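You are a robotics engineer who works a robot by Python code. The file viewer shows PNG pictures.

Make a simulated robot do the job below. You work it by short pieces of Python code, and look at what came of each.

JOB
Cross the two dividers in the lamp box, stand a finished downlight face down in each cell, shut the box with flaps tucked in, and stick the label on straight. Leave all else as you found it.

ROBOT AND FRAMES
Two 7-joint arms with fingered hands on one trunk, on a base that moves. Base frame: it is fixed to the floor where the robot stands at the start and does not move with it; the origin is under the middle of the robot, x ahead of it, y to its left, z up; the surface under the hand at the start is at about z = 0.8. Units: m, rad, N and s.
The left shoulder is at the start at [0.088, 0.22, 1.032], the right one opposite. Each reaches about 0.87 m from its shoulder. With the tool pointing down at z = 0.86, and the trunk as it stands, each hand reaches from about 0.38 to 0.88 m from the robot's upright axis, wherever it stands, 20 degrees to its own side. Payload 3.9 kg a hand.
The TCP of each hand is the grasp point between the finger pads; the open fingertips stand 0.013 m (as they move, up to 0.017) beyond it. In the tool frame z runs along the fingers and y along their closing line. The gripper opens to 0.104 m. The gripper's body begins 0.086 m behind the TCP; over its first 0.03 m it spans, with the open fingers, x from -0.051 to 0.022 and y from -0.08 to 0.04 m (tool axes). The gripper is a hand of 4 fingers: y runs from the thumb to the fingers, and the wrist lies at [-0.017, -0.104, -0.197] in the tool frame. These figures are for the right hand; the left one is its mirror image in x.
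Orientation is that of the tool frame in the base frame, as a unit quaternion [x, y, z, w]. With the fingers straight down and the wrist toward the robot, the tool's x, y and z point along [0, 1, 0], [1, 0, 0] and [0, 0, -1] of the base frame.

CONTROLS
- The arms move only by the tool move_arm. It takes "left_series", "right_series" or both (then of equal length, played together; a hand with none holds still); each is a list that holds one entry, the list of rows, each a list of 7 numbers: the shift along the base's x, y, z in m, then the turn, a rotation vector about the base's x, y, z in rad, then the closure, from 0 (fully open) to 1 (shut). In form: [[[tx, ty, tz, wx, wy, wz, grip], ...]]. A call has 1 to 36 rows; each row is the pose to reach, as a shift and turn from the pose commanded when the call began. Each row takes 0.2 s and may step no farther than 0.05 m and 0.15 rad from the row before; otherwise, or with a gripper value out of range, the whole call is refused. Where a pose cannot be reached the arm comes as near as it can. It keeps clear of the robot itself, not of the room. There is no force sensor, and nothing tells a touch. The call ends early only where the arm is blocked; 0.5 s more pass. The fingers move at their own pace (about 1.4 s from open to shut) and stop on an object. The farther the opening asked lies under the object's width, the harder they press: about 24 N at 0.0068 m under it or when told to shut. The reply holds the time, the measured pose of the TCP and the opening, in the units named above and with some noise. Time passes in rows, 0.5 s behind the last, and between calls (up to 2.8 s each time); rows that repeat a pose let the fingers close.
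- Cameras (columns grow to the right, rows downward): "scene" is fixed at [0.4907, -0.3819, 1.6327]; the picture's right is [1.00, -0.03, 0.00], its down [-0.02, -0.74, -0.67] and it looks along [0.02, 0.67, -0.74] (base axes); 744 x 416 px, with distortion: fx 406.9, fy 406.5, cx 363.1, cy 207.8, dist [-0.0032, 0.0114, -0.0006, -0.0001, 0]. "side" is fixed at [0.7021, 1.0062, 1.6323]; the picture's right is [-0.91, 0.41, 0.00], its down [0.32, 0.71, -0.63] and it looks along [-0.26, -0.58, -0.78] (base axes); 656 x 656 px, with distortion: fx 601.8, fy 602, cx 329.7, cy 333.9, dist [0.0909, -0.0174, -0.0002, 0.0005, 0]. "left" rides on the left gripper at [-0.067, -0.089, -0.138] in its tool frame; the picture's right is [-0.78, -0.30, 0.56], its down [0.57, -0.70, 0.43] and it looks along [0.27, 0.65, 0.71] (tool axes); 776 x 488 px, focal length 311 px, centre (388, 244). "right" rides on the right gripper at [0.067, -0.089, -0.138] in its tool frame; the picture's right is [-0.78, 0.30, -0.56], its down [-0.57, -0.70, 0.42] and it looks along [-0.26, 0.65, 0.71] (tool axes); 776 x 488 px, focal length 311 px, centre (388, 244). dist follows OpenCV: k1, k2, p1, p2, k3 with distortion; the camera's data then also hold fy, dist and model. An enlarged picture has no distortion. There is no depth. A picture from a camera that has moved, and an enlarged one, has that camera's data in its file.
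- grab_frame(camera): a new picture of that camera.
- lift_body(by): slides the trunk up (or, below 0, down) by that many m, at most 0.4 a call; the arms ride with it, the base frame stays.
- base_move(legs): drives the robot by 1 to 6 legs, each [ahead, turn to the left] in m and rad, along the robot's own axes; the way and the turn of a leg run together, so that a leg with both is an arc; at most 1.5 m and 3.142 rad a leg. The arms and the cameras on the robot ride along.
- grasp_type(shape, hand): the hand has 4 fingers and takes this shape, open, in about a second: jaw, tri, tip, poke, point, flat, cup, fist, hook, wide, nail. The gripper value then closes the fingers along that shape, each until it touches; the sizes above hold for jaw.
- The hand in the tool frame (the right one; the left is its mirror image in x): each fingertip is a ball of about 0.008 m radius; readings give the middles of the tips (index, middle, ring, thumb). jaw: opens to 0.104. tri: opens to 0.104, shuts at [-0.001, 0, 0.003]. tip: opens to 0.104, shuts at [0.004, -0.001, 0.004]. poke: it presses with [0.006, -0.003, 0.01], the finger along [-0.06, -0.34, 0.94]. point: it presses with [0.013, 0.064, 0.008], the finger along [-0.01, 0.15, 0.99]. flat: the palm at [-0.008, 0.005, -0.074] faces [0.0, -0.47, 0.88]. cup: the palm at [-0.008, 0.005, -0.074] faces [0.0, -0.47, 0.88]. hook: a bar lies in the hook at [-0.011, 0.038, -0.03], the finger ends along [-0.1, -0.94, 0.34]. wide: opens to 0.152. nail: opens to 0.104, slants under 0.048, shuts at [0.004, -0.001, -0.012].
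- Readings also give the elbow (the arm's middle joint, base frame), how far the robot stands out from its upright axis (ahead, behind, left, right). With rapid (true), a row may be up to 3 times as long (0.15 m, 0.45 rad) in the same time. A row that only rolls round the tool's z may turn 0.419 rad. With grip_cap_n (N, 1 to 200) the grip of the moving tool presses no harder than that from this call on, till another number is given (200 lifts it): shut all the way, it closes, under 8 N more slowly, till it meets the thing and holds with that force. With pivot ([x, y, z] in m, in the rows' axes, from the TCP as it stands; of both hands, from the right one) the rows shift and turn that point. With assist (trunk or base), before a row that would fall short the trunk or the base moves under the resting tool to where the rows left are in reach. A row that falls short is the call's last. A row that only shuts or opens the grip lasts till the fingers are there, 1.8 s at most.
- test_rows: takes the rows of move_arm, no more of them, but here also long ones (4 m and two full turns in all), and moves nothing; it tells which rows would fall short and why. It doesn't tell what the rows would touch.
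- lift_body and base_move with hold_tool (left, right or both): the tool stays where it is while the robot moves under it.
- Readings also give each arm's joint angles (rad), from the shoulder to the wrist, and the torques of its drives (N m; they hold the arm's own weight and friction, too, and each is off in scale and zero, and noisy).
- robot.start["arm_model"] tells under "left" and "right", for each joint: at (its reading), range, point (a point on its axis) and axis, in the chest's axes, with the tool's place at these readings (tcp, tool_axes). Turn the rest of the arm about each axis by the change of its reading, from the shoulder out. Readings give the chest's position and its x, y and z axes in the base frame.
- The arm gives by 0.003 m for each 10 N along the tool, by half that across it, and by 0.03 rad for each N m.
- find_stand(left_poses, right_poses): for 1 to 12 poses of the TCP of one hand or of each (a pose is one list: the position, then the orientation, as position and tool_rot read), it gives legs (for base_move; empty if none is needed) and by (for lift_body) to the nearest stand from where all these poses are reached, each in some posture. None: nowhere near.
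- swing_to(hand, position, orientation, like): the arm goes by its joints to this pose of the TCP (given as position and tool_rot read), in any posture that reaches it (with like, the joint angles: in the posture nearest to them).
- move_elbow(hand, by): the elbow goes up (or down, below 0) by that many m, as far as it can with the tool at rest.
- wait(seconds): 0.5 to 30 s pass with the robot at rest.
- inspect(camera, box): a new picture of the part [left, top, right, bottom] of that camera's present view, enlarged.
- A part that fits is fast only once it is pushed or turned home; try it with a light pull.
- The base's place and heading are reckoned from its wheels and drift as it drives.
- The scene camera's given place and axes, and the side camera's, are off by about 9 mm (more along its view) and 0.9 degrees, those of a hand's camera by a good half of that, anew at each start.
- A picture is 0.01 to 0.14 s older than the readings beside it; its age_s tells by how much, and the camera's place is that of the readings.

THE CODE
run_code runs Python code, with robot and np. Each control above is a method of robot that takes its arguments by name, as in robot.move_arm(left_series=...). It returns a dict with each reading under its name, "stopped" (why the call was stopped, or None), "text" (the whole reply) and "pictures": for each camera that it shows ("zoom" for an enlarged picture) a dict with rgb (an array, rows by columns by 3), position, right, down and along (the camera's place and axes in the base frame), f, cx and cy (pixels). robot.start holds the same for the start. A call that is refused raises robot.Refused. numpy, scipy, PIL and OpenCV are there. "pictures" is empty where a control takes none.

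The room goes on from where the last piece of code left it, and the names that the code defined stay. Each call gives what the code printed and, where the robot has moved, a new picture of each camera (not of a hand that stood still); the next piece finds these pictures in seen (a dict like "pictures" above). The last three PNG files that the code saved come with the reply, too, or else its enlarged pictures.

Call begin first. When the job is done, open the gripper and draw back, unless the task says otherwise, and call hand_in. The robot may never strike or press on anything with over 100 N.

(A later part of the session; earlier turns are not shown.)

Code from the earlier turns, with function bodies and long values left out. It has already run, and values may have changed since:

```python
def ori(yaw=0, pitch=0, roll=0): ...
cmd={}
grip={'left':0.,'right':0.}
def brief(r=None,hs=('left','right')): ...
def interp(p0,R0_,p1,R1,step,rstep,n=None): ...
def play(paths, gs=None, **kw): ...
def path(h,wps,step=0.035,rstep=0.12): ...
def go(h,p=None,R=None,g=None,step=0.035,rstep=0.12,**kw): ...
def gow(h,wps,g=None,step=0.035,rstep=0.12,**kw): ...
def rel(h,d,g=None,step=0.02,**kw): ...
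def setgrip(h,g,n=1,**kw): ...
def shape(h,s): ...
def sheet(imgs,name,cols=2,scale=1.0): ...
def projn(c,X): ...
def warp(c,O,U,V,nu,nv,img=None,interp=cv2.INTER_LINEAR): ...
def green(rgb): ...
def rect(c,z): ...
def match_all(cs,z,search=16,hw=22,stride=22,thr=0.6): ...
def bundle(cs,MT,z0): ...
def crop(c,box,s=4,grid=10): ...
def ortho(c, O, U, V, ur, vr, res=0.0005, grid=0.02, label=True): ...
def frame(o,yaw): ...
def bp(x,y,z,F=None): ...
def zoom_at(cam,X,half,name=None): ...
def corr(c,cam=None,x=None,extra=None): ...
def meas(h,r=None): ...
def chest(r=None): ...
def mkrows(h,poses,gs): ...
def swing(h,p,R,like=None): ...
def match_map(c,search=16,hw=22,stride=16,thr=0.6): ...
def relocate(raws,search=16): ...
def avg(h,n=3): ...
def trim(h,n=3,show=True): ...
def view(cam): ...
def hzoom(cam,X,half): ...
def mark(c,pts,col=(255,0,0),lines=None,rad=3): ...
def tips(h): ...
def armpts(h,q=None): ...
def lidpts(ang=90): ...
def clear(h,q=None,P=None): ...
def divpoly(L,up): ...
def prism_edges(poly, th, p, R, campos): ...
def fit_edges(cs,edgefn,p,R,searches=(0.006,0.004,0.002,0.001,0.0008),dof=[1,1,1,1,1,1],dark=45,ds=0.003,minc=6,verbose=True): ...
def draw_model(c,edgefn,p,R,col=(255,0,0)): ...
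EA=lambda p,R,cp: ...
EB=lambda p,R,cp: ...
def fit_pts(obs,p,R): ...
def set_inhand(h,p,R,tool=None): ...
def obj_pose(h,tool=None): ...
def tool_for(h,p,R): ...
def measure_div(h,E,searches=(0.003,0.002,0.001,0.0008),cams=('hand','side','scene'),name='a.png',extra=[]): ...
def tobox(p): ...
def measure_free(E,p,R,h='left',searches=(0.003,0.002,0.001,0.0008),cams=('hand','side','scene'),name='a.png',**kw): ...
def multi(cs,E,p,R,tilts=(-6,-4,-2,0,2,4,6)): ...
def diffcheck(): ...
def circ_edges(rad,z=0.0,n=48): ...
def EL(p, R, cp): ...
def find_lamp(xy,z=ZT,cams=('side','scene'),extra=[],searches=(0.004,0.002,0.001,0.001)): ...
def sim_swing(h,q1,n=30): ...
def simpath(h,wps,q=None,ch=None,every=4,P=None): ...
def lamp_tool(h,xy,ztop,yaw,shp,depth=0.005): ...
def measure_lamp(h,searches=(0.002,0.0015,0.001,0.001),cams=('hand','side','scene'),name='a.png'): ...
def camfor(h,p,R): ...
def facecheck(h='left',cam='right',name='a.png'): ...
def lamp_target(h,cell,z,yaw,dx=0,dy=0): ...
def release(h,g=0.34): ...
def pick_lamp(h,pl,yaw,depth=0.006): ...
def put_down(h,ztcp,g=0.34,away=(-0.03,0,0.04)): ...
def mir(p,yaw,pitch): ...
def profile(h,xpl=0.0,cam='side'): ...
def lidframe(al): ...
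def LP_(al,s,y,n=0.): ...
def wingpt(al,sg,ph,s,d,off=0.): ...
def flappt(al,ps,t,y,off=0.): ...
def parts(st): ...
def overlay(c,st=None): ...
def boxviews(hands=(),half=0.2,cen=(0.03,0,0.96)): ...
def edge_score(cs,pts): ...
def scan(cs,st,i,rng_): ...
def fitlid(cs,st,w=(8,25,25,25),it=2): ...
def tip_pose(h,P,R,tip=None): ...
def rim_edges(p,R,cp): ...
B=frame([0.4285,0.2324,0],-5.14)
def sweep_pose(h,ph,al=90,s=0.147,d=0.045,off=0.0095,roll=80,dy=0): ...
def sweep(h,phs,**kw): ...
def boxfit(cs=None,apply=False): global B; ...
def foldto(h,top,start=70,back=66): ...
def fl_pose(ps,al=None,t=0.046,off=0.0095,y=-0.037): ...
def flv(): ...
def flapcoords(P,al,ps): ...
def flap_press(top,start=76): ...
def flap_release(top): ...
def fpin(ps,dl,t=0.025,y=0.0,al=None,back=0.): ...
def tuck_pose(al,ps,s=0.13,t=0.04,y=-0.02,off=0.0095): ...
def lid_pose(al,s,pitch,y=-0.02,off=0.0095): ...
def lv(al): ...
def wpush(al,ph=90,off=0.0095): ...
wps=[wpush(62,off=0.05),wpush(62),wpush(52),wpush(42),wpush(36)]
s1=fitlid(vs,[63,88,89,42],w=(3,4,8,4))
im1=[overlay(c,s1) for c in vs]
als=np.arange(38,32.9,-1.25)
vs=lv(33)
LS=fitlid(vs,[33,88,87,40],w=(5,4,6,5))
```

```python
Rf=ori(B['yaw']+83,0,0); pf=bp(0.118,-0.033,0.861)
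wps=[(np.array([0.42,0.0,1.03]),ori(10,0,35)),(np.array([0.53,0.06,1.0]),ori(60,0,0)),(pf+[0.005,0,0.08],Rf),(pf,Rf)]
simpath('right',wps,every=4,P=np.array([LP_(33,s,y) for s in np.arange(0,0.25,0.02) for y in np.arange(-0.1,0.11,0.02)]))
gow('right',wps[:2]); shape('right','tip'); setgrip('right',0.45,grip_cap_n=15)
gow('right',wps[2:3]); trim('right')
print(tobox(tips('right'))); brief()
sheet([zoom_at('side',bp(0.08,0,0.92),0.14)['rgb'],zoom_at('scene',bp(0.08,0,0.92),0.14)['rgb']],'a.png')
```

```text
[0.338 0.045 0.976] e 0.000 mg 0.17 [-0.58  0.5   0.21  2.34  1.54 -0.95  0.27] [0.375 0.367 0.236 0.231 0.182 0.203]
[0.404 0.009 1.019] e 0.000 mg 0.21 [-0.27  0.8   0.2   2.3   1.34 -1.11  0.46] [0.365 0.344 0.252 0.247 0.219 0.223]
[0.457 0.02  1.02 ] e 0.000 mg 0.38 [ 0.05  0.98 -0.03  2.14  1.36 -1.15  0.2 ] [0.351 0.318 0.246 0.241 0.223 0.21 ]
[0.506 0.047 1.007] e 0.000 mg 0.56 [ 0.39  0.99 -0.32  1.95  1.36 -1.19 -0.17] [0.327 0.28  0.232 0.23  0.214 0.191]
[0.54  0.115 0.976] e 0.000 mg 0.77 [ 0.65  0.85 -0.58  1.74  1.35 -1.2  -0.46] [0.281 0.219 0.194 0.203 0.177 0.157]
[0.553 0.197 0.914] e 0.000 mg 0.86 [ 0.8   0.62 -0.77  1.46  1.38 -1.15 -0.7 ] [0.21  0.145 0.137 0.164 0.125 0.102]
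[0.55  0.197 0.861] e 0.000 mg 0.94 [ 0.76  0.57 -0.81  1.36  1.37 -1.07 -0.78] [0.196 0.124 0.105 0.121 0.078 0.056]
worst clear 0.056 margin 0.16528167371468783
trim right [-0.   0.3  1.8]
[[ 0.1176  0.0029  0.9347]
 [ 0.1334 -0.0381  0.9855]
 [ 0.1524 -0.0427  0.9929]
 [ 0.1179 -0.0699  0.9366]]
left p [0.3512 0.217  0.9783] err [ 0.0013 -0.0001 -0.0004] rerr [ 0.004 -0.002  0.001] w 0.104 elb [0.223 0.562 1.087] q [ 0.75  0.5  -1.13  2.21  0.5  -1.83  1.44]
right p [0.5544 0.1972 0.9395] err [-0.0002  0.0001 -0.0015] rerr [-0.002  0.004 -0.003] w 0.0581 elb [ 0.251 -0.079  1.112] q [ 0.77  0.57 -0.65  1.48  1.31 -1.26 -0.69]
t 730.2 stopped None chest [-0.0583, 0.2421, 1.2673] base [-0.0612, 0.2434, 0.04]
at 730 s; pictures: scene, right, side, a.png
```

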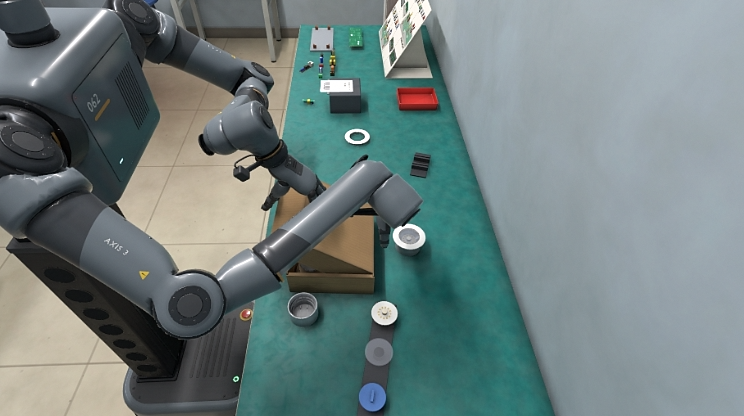

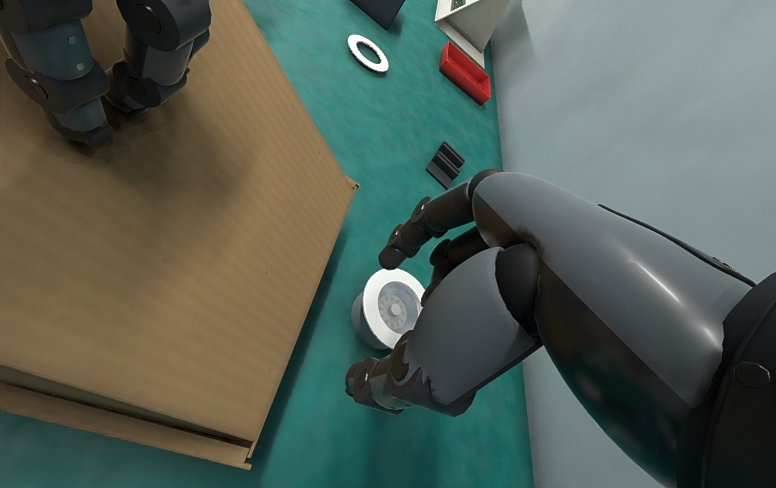

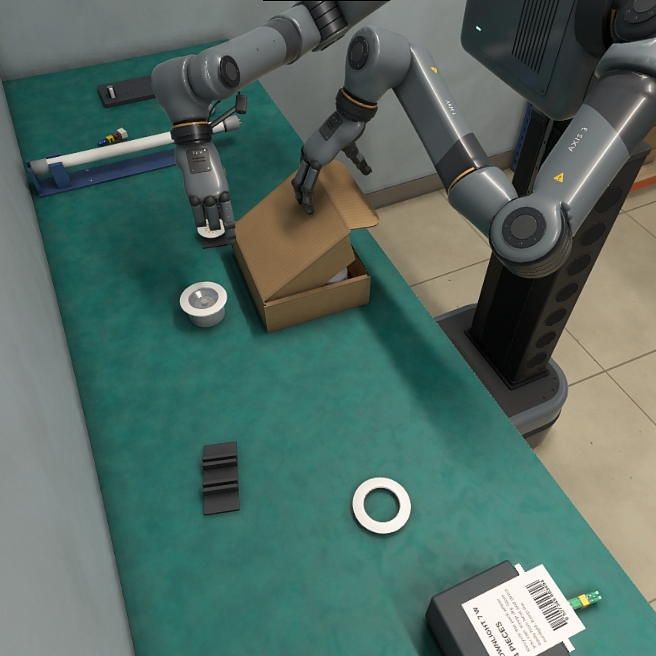

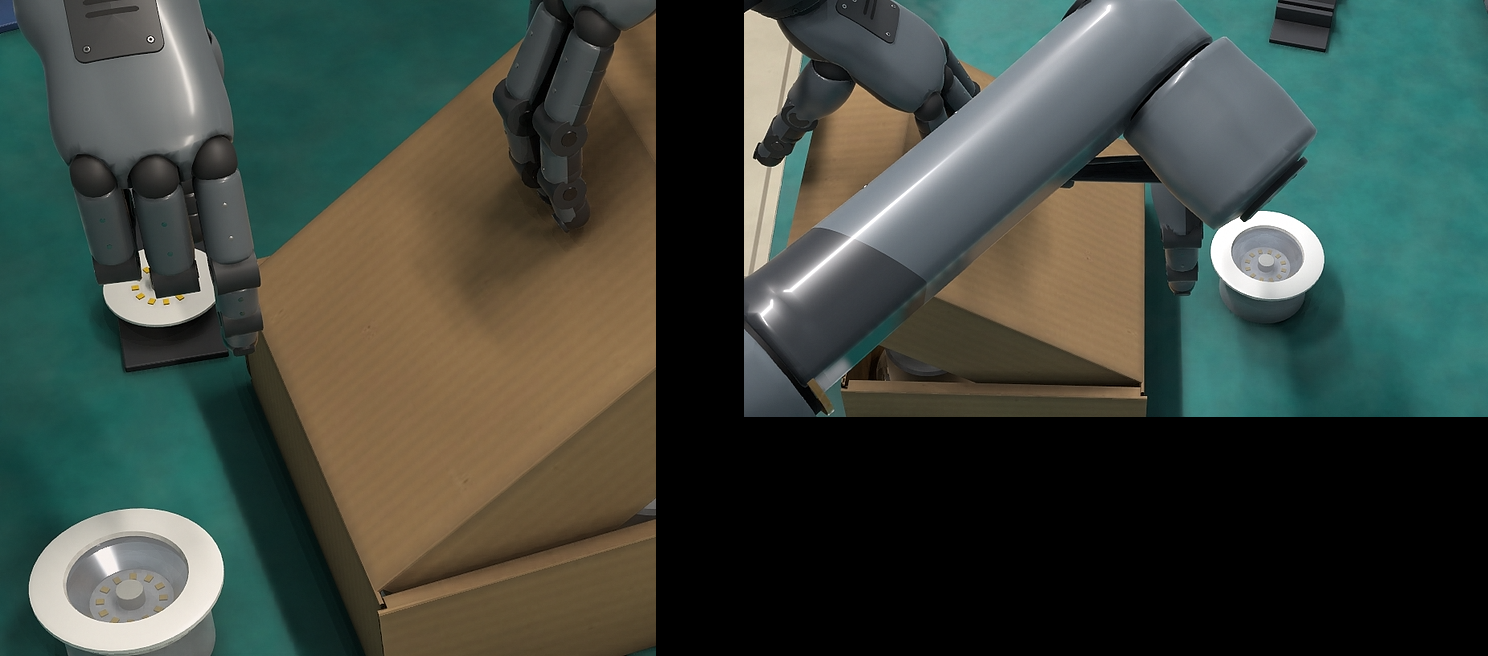

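```python
pr=cmd['right'][0].copy(); d=tobox(tips('right'))[0]
go('right',pr+B['ex']*(0.117-d[0])+[0,0,0.861-d[2]],Rf,step=0.02); trim('right')
d=tobox(tips('right'))[0]; rel('right',B['ex']*(0.1112-d[0]),step=0.003)
print(tobox(tips('right'))[[0,3]])
def tuck(seq,**kw):
    L=[tuck_pose(*a,**kw) for a in seq]
    return play({'left':[(p,R) for p,R,g,_ in L]},{'left':[float(np.clip(g,0,1)) for p,R,g,_ in L]},grip_cap_n=20)
p,R,g,pi=tuck_pose(33,39,off=0.015,t=0.042); print(pi,g)
pa=path('left',[(p,R)],step=0.004)
play({'left':pa},{'left':list(np.linspace(0,g,len(pa)+1)[1:])})
print(flapcoords(tips('left')[3],33.5,39))
tuck([(33-6*(ps-39)/61,ps) for ps in np.linspace(39,100,16)],t=0.042)
brief(); boxfit()
vs=lv(27); LS=fitlid(vs,[27,88,87,97],w=(4,2,2,12)); print(flapcoords(tips('left')[3],LS[0],LS[3]), tobox(flappt(LS[0],LS[3],0.063,0)))
sheet([overlay(c,LS) for c in vs],'b.png',cols=2)
```

```text
trim right [-0.3 -0.3 -2. ]
[[ 0.11    0.0022  0.8626]
 [ 0.1111 -0.0706  0.8644]]
-19.49618341015415 0.16390572225439692
[ 0.0346 -0.0212  0.0097]
left p [0.3776 0.2155 0.9308] err [-0.0015 -0.0006 -0.0006] rerr [-0.002  0.004  0.004] w 0.072 elb [0.201 0.584 1.078] q [ 0.7   0.57 -1.46  2.13 -0.15 -1.6   1.61]
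right p [0.548  0.1979 0.8679] err [0.001  0.0005 0.0006] rerr [0.    0.004 0.007] w 0.0581 elb [ 0.239 -0.067  1.089] q [ 0.71  0.51 -0.7   1.37  1.28 -1.16 -0.8 ]
t 739.9 stopped None chest [-0.0605, 0.2414, 1.2672] base [-0.0612, 0.2434, 0.04]
fit n [134, 124] res mm 0.16 p [0.4334 0.2342 0.869 ] rpy [ 0.    0.   -1.97]
lid state [22.5, 87.0, 88.0, 85.0]
[ 0.0327 -0.0207  0.0088] [-0.1052  0.      0.8864]
at 740 s; pictures: scene, right, left, side, b.png
```

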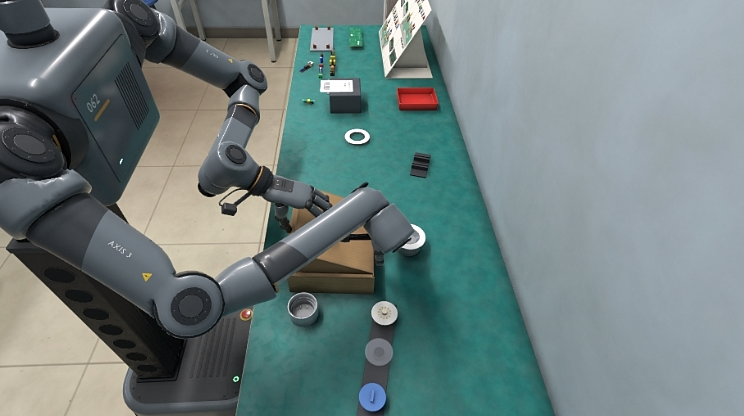

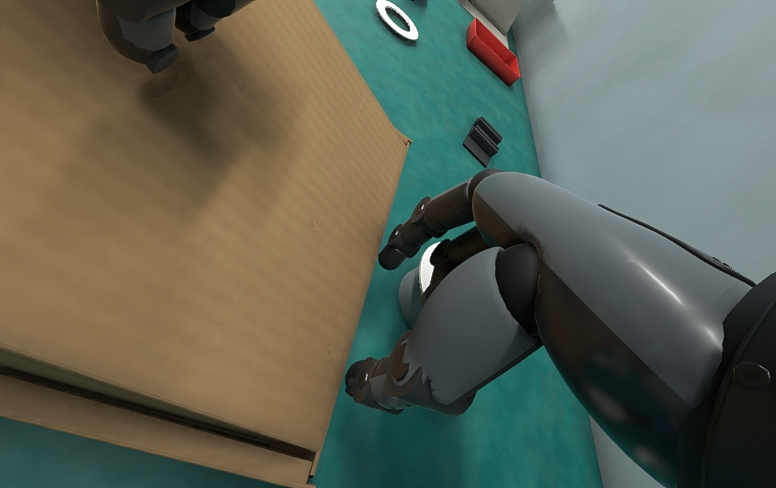

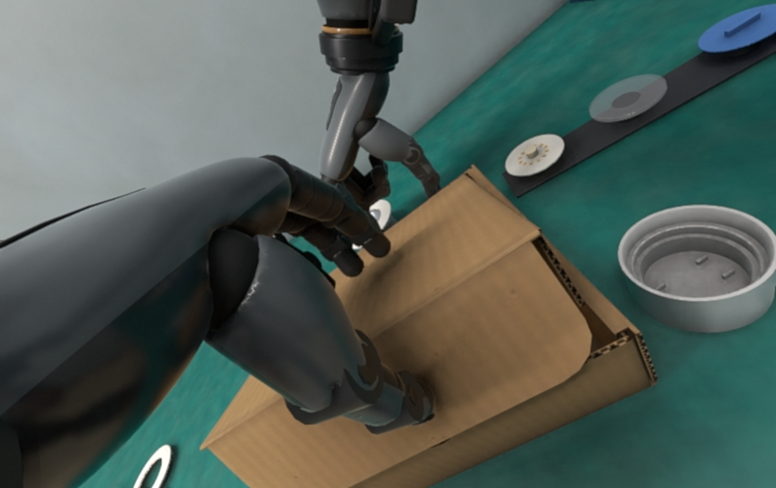

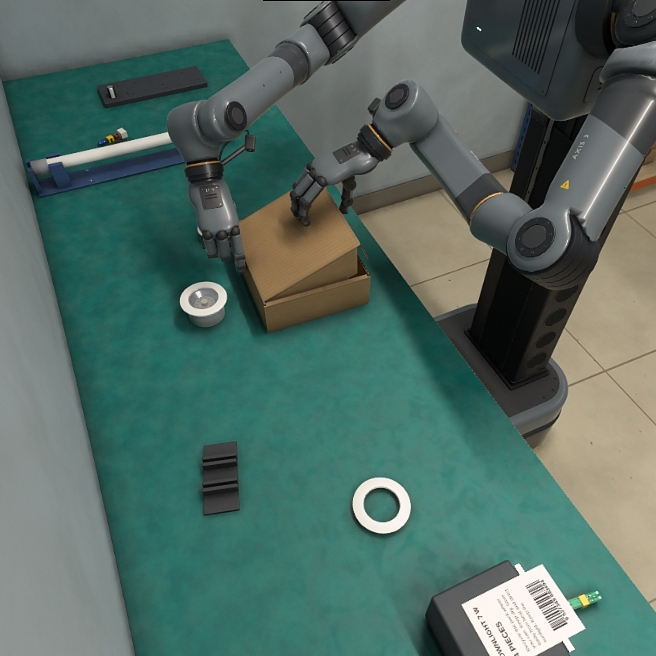

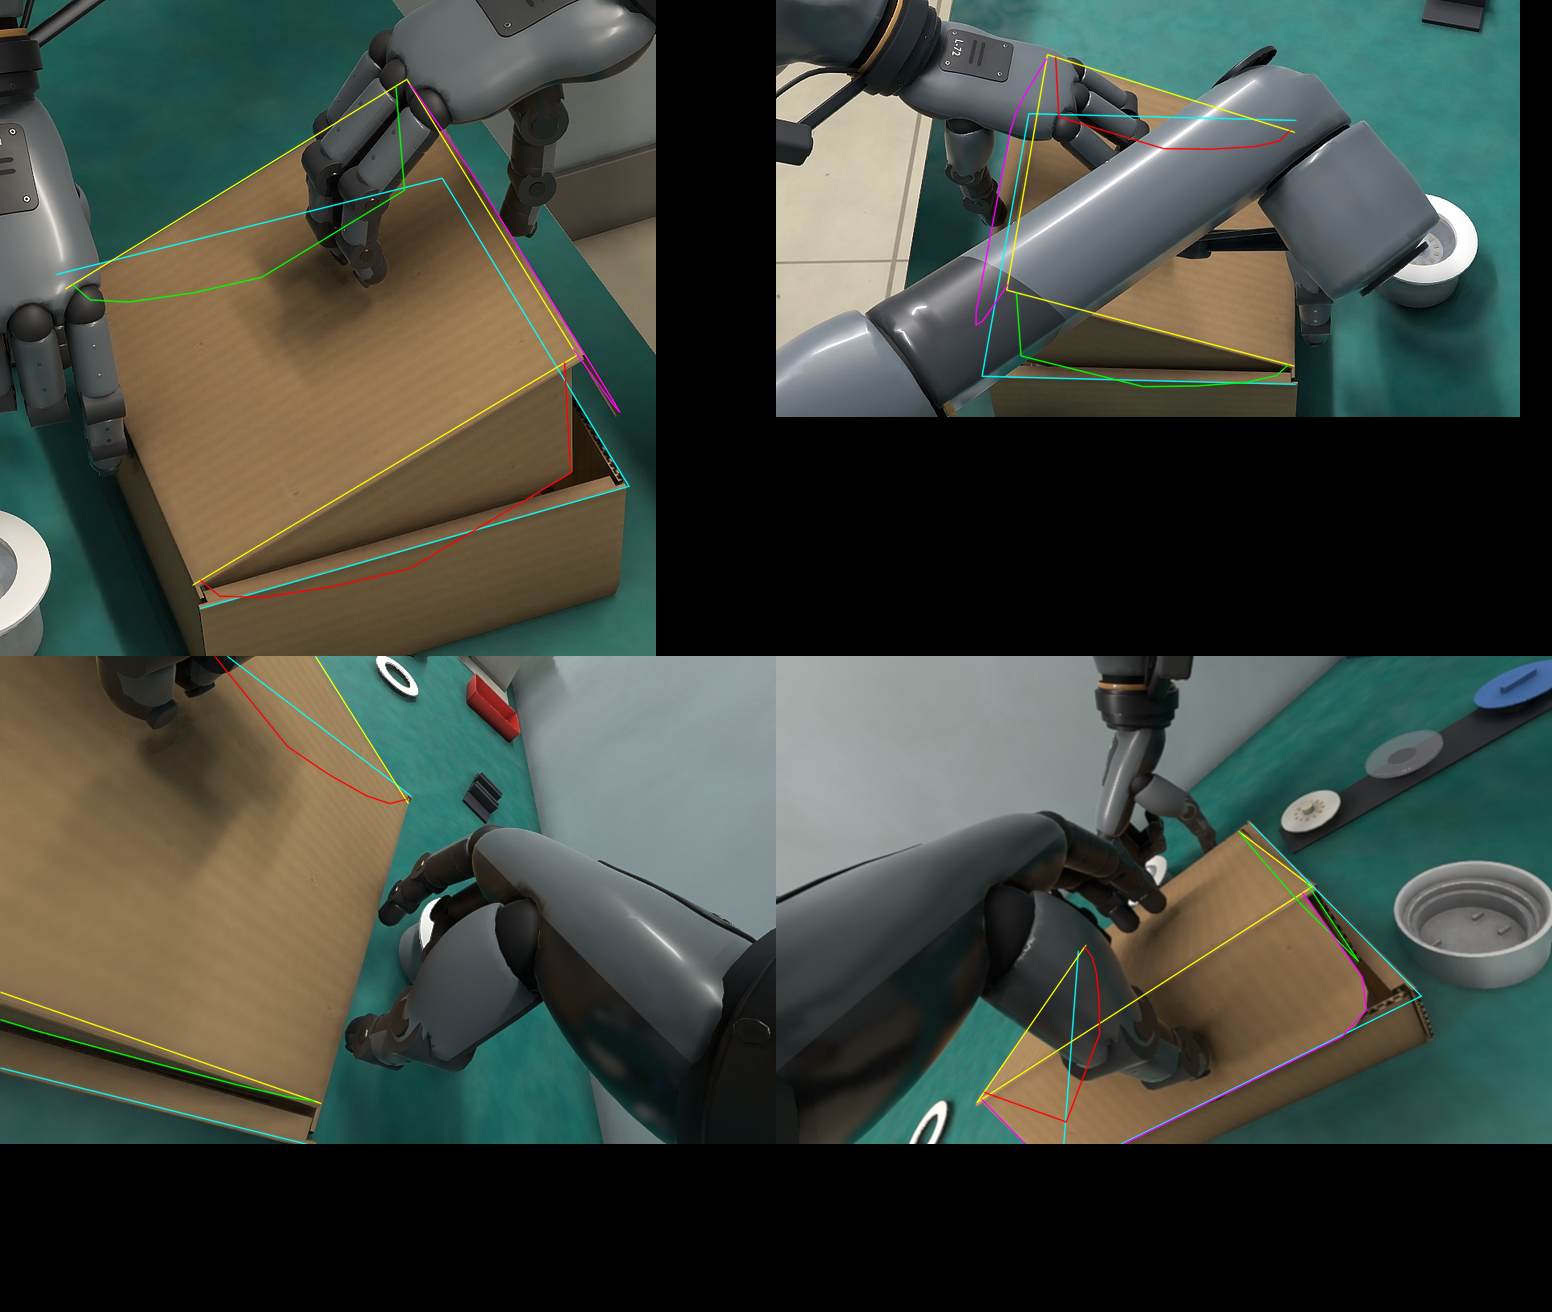

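```python
boxfit(apply=True)
def thumb_to(al,ps,n=5,roll=True):
    t,y,o=flapcoords(tips('left')[3],LS[0],LS[3])
    t2=t-(0.008*np.radians((ps-LS[3])-(al-LS[0])) if roll else 0)
    d=flappt(al,ps,t2,y,o)-flappt(LS[0],LS[3],t,y,o); print('d',tobox(B['o']+d))
    rel('left',d,step=max(np.linalg.norm(d)/n,1e-4))
def flapview(st,w=(3,0,0,8)):
    vs=[zoom_at('side',bp(-0.07,0.06,0.9),0.08),zoom_at('scene',bp(-0.07,-0.03,0.9),0.1),view('left'),hzoom('left',bp(-0.09,-0.06,0.89),0.05)]
    st=fitlid(vs,st,w=w); print('thumb',flapcoords(tips('left')[3],st[0],st[3]),'tip',tobox(flappt(st[0],st[3],0.063,0)))
    sheet([overlay(c,st) for c in vs[:3]]+[vs[3]['rgb']],'b.png',cols=2); return st
thumb_to(23,99)
LS=flapview([23,88,87,98]); brief(); boxfit()
```

```text
fit n [133, 129] res mm 0.18 p [0.4336 0.2342 0.869 ] rpy [ 0.    0.   -1.96]
d [ 0.0076 -0.     -0.0015]
lid state [22.5, 88, 87, 98.0]
thumb [ 0.0293 -0.021   0.0101] tip [-0.0919 -0.      0.8813]
left p [0.3841 0.215  0.9299] err [-0.0026 -0.0008  0.    ] rerr [0.    0.004 0.006] w 0.0718 elb [0.198 0.58  1.079] q [ 0.7   0.57 -1.44  2.11 -0.14 -1.58  1.61]
right p [0.548  0.1978 0.8679] err [0.001  0.0004 0.0006] rerr [0.    0.004 0.007] w 0.0581 elb [ 0.239 -0.067  1.089] q [ 0.71  0.51 -0.7   1.37  1.28 -1.16 -0.8 ]
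t 744.0 stopped None chest [-0.0604, 0.2414, 1.2672] base [-0.0612, 0.2434, 0.04]
fit n [136, 130] res mm 0.19 p [0.4329 0.2343 0.869 ] rpy [ 0.    0.   -1.97]
at 746 s; pictures: scene, left, side, b.png
```

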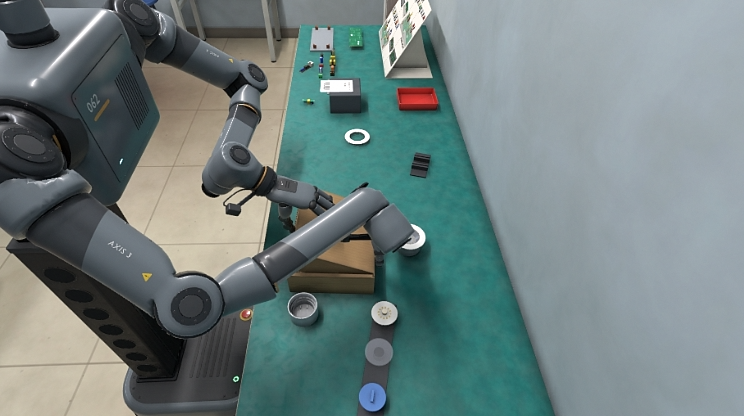

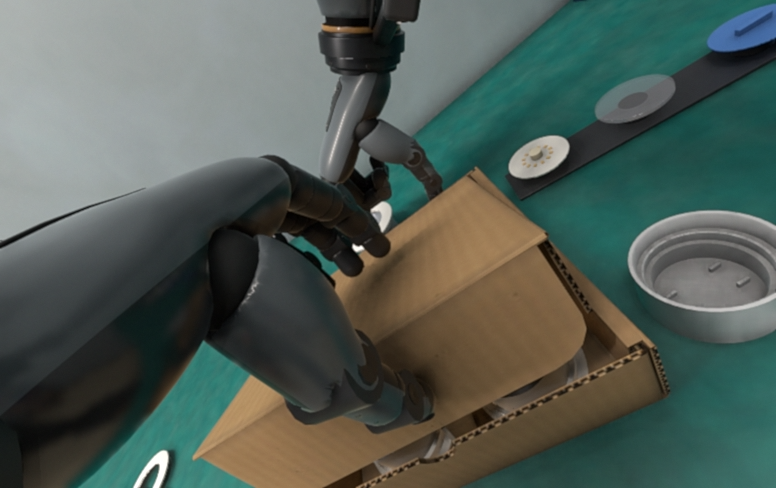

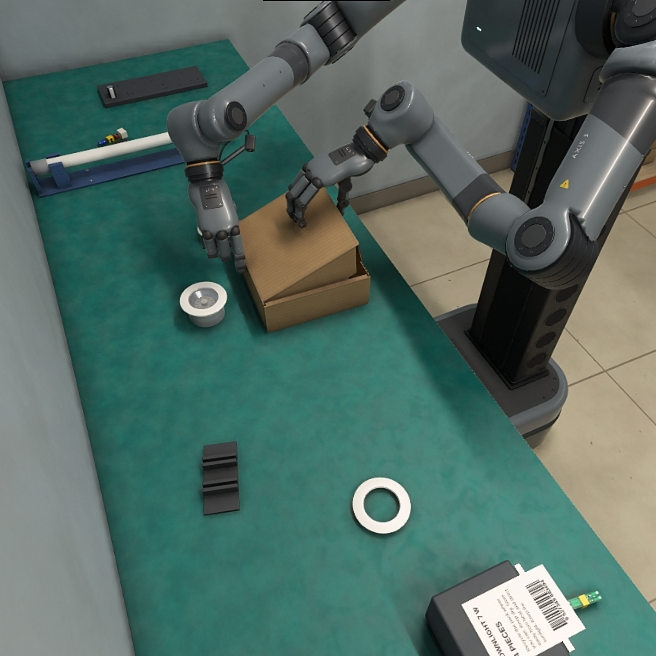

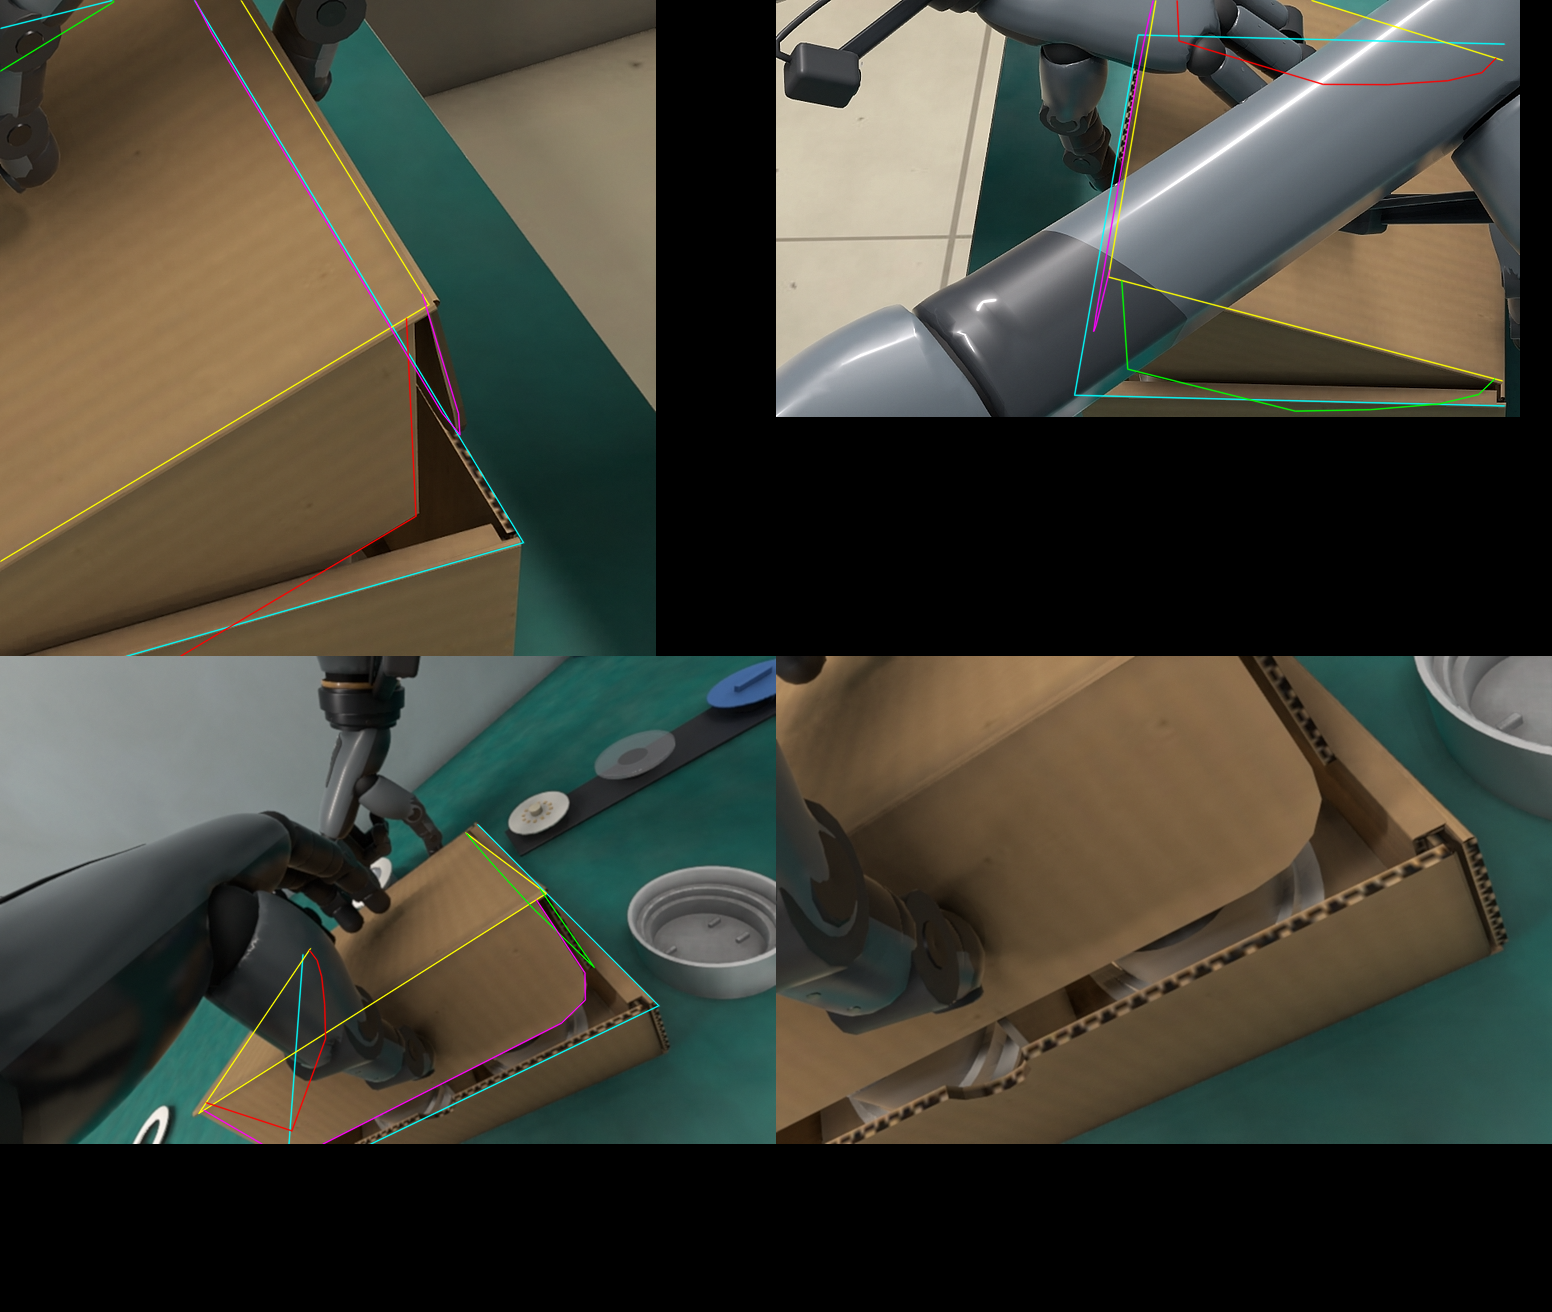

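```python
B=frame([0.4330,0.2342,0],-1.97)
thumb_to(19.8,100.8)
LS=flapview([20,88,87,101]); brief()
```

```text
d [-0.0005  0.     -0.009 ]
lid state [20.5, 88, 87, 106.0]
thumb [ 0.0297 -0.0216  0.009 ] tip [-0.0835 -0.      0.8734]
left p [0.3851 0.2147 0.9205] err [-0.0011 -0.0012 -0.0004] rerr [-0.001  0.005  0.003] w 0.07 elb [0.198 0.584 1.079] q [ 0.69  0.56 -1.46  2.09 -0.16 -1.56  1.62]
right p [0.5481 0.1978 0.8678] err [0.0011 0.0004 0.0005] rerr [0.    0.004 0.007] w 0.0581 elb [ 0.239 -0.067  1.089] q [ 0.71  0.51 -0.7   1.37  1.28 -1.16 -0.8 ]
t 749.0 stopped None chest [-0.0603, 0.2414, 1.2672] base [-0.0612, 0.2434, 0.04]
at 749 s; pictures: scene, left, side, b.png
```

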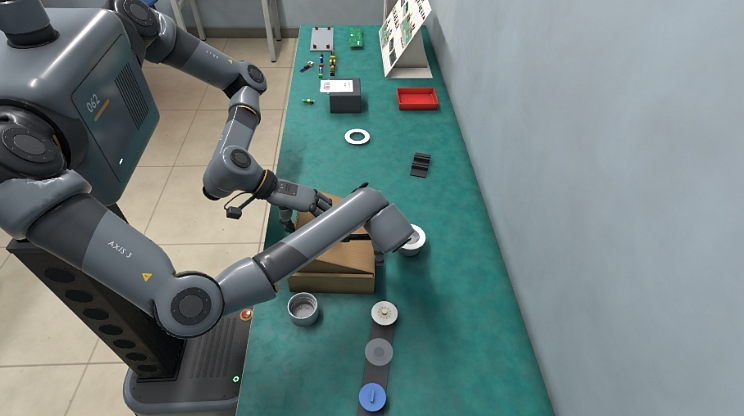

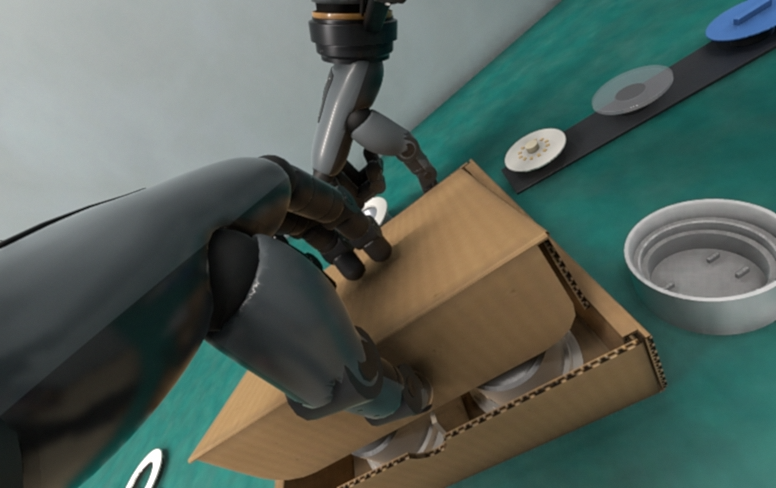

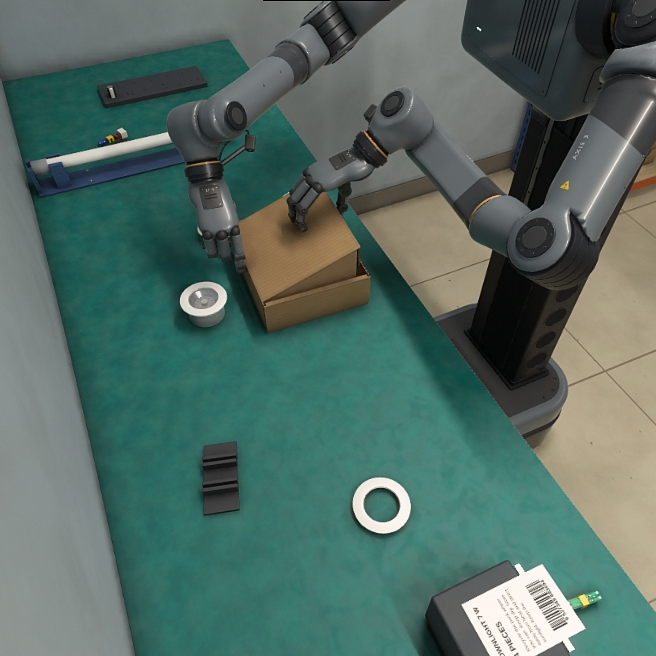

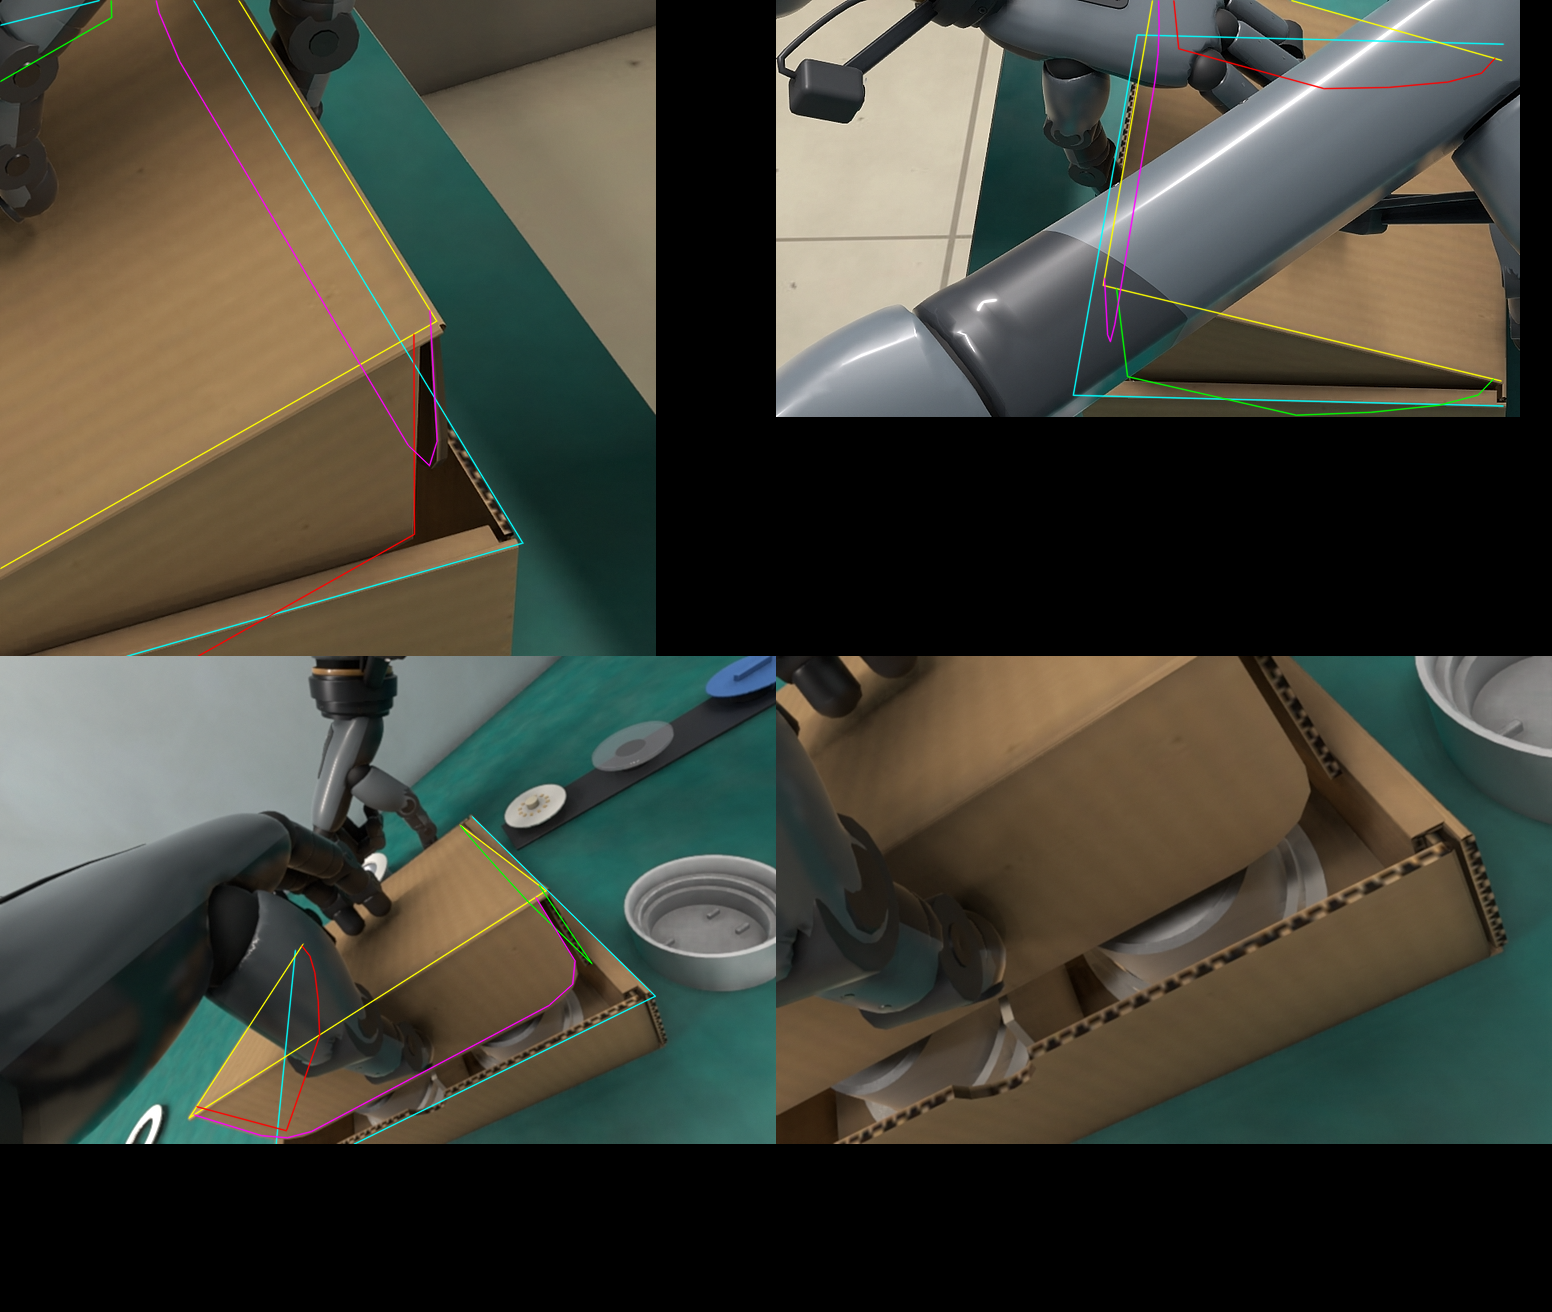

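```python
thumb_to(15.3,101,n=6)
LS=flapview([15.5,88,87,101]); brief()
T=tips('left'); o,es,en=lidframe(LS[0]); print('fingers s,n',[(round((t-o)@es,4),round((t-o)@en,4)) for t in T[:3]], tobox(T[3]))
```

```text
d [-0.0052 -0.     -0.0163]
lid state [16.0, 88, 87, 100.0]
thumb [ 0.0314 -0.0188  0.0043] tip [-0.0898  0.      0.8594]
left p [0.3814 0.2176 0.9048] err [0.0004 0.0016 0.0003] rerr [-0.001 -0.009  0.001] w 0.0642 elb [0.193 0.584 1.075] q [ 0.68  0.57 -1.5   2.06 -0.2  -1.54  1.66]
right p [0.5485 0.1979 0.8677] err [0.0015 0.0005 0.0004] rerr [0.    0.004 0.007] w 0.057 elb [ 0.237 -0.07   1.091] q [ 0.71  0.51 -0.7   1.37  1.28 -1.16 -0.8 ]
t 751.2 stopped None chest [-0.0607, 0.2419, 1.2663] base [-0.0612, 0.2434, 0.04]
fingers s,n [(np.float64(0.1187), np.float64(-0.0083)), (np.float64(0.1169), np.float64(-0.0089)), (np.float64(0.123), np.float64(-0.0093))] [-0.0908 -0.0188  0.8913]
at 751 s; pictures: scene, left, side, b.png
```

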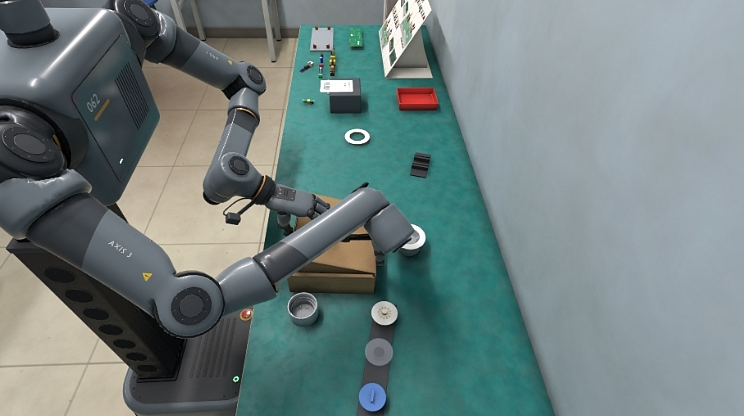

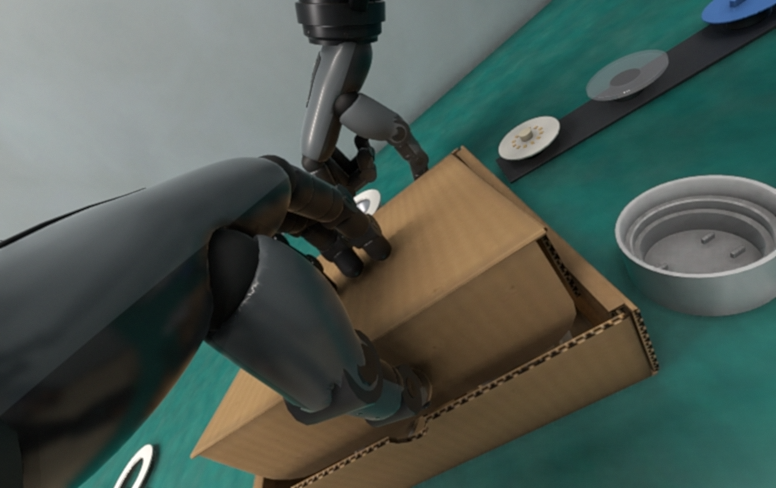

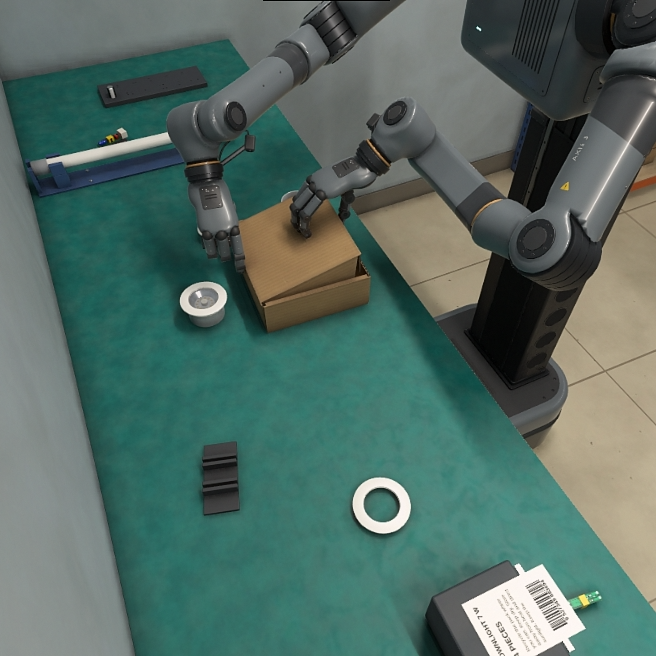

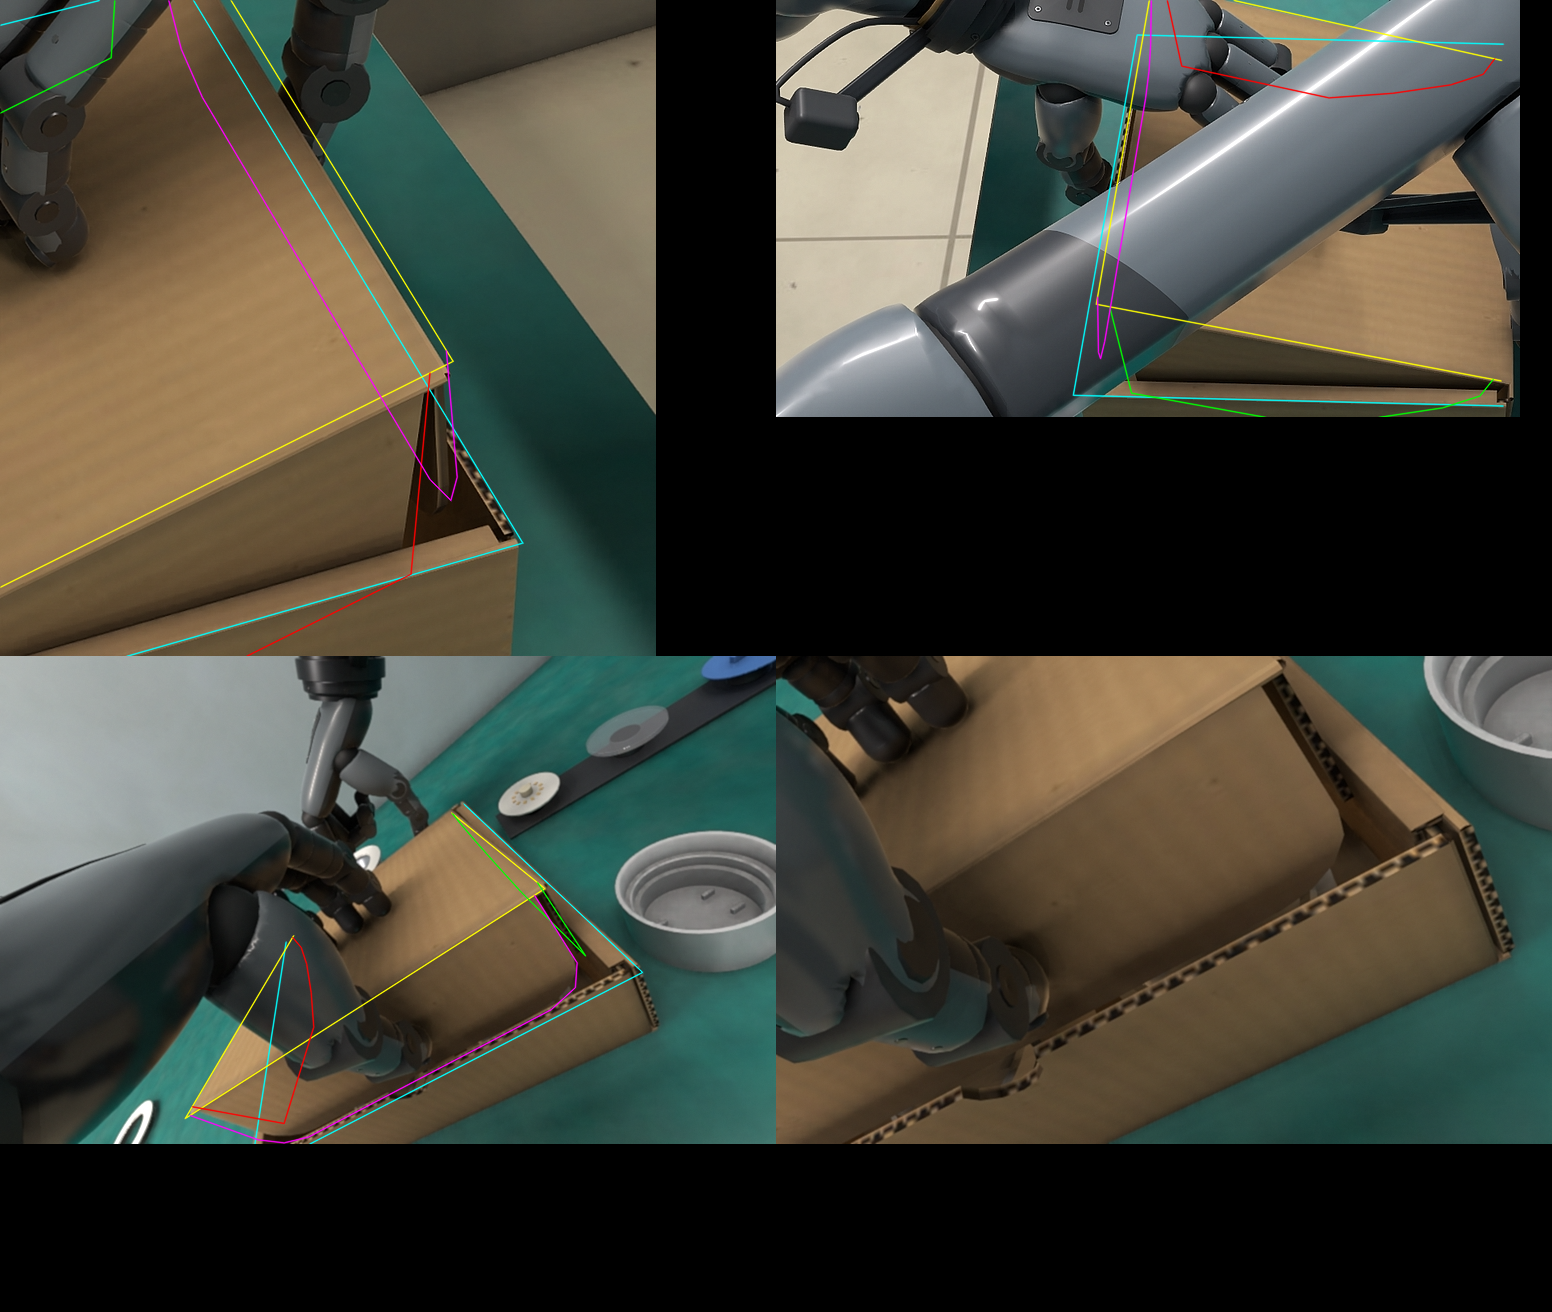

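```python
p,R=lid_pose(15,0.121,10)
pa=interp(*cmd['left'],p,R,1,1,n=8); g0=grip['left']
play({'left':pa},{'left':list(np.linspace(g0,0,9)[1:])})
play({'left':[lid_pose(a,0.121,10-(15-a)*0.3) for a in np.arange(14,5.9,-1)]})
LS=flapview([6,88,88,92]); brief(); boxfit()
```

```text
lid state [5.5, 88, 88, 108.0]
thumb [-0.0024 -0.0196  0.0505] tip [-0.076   0.      0.8266]
left p [0.3525 0.2166 0.8883] err [ 0.001  -0.0004 -0.0001] rerr [ 0.    -0.007  0.001] w 0.1018 elb [0.187 0.588 1.066] q [ 0.65  0.56 -1.5   2.1  -0.12 -1.57  1.64]
right p [0.547  0.1976 0.8675] err [-0.      0.0002  0.0002] rerr [0.    0.006 0.007] w 0.0592 elb [ 0.238 -0.065  1.089] q [ 0.71  0.51 -0.7   1.37  1.28 -1.16 -0.8 ]
t 755.6 stopped None chest [-0.0594, 0.2434, 1.2675] base [-0.0612, 0.2434, 0.04]
fit n [199, 124] res mm 0.06 p [0.4328 0.2343 0.869 ] rpy [ 0.    0.   -1.97]
at 756 s; pictures: scene, left, side, b.png
```

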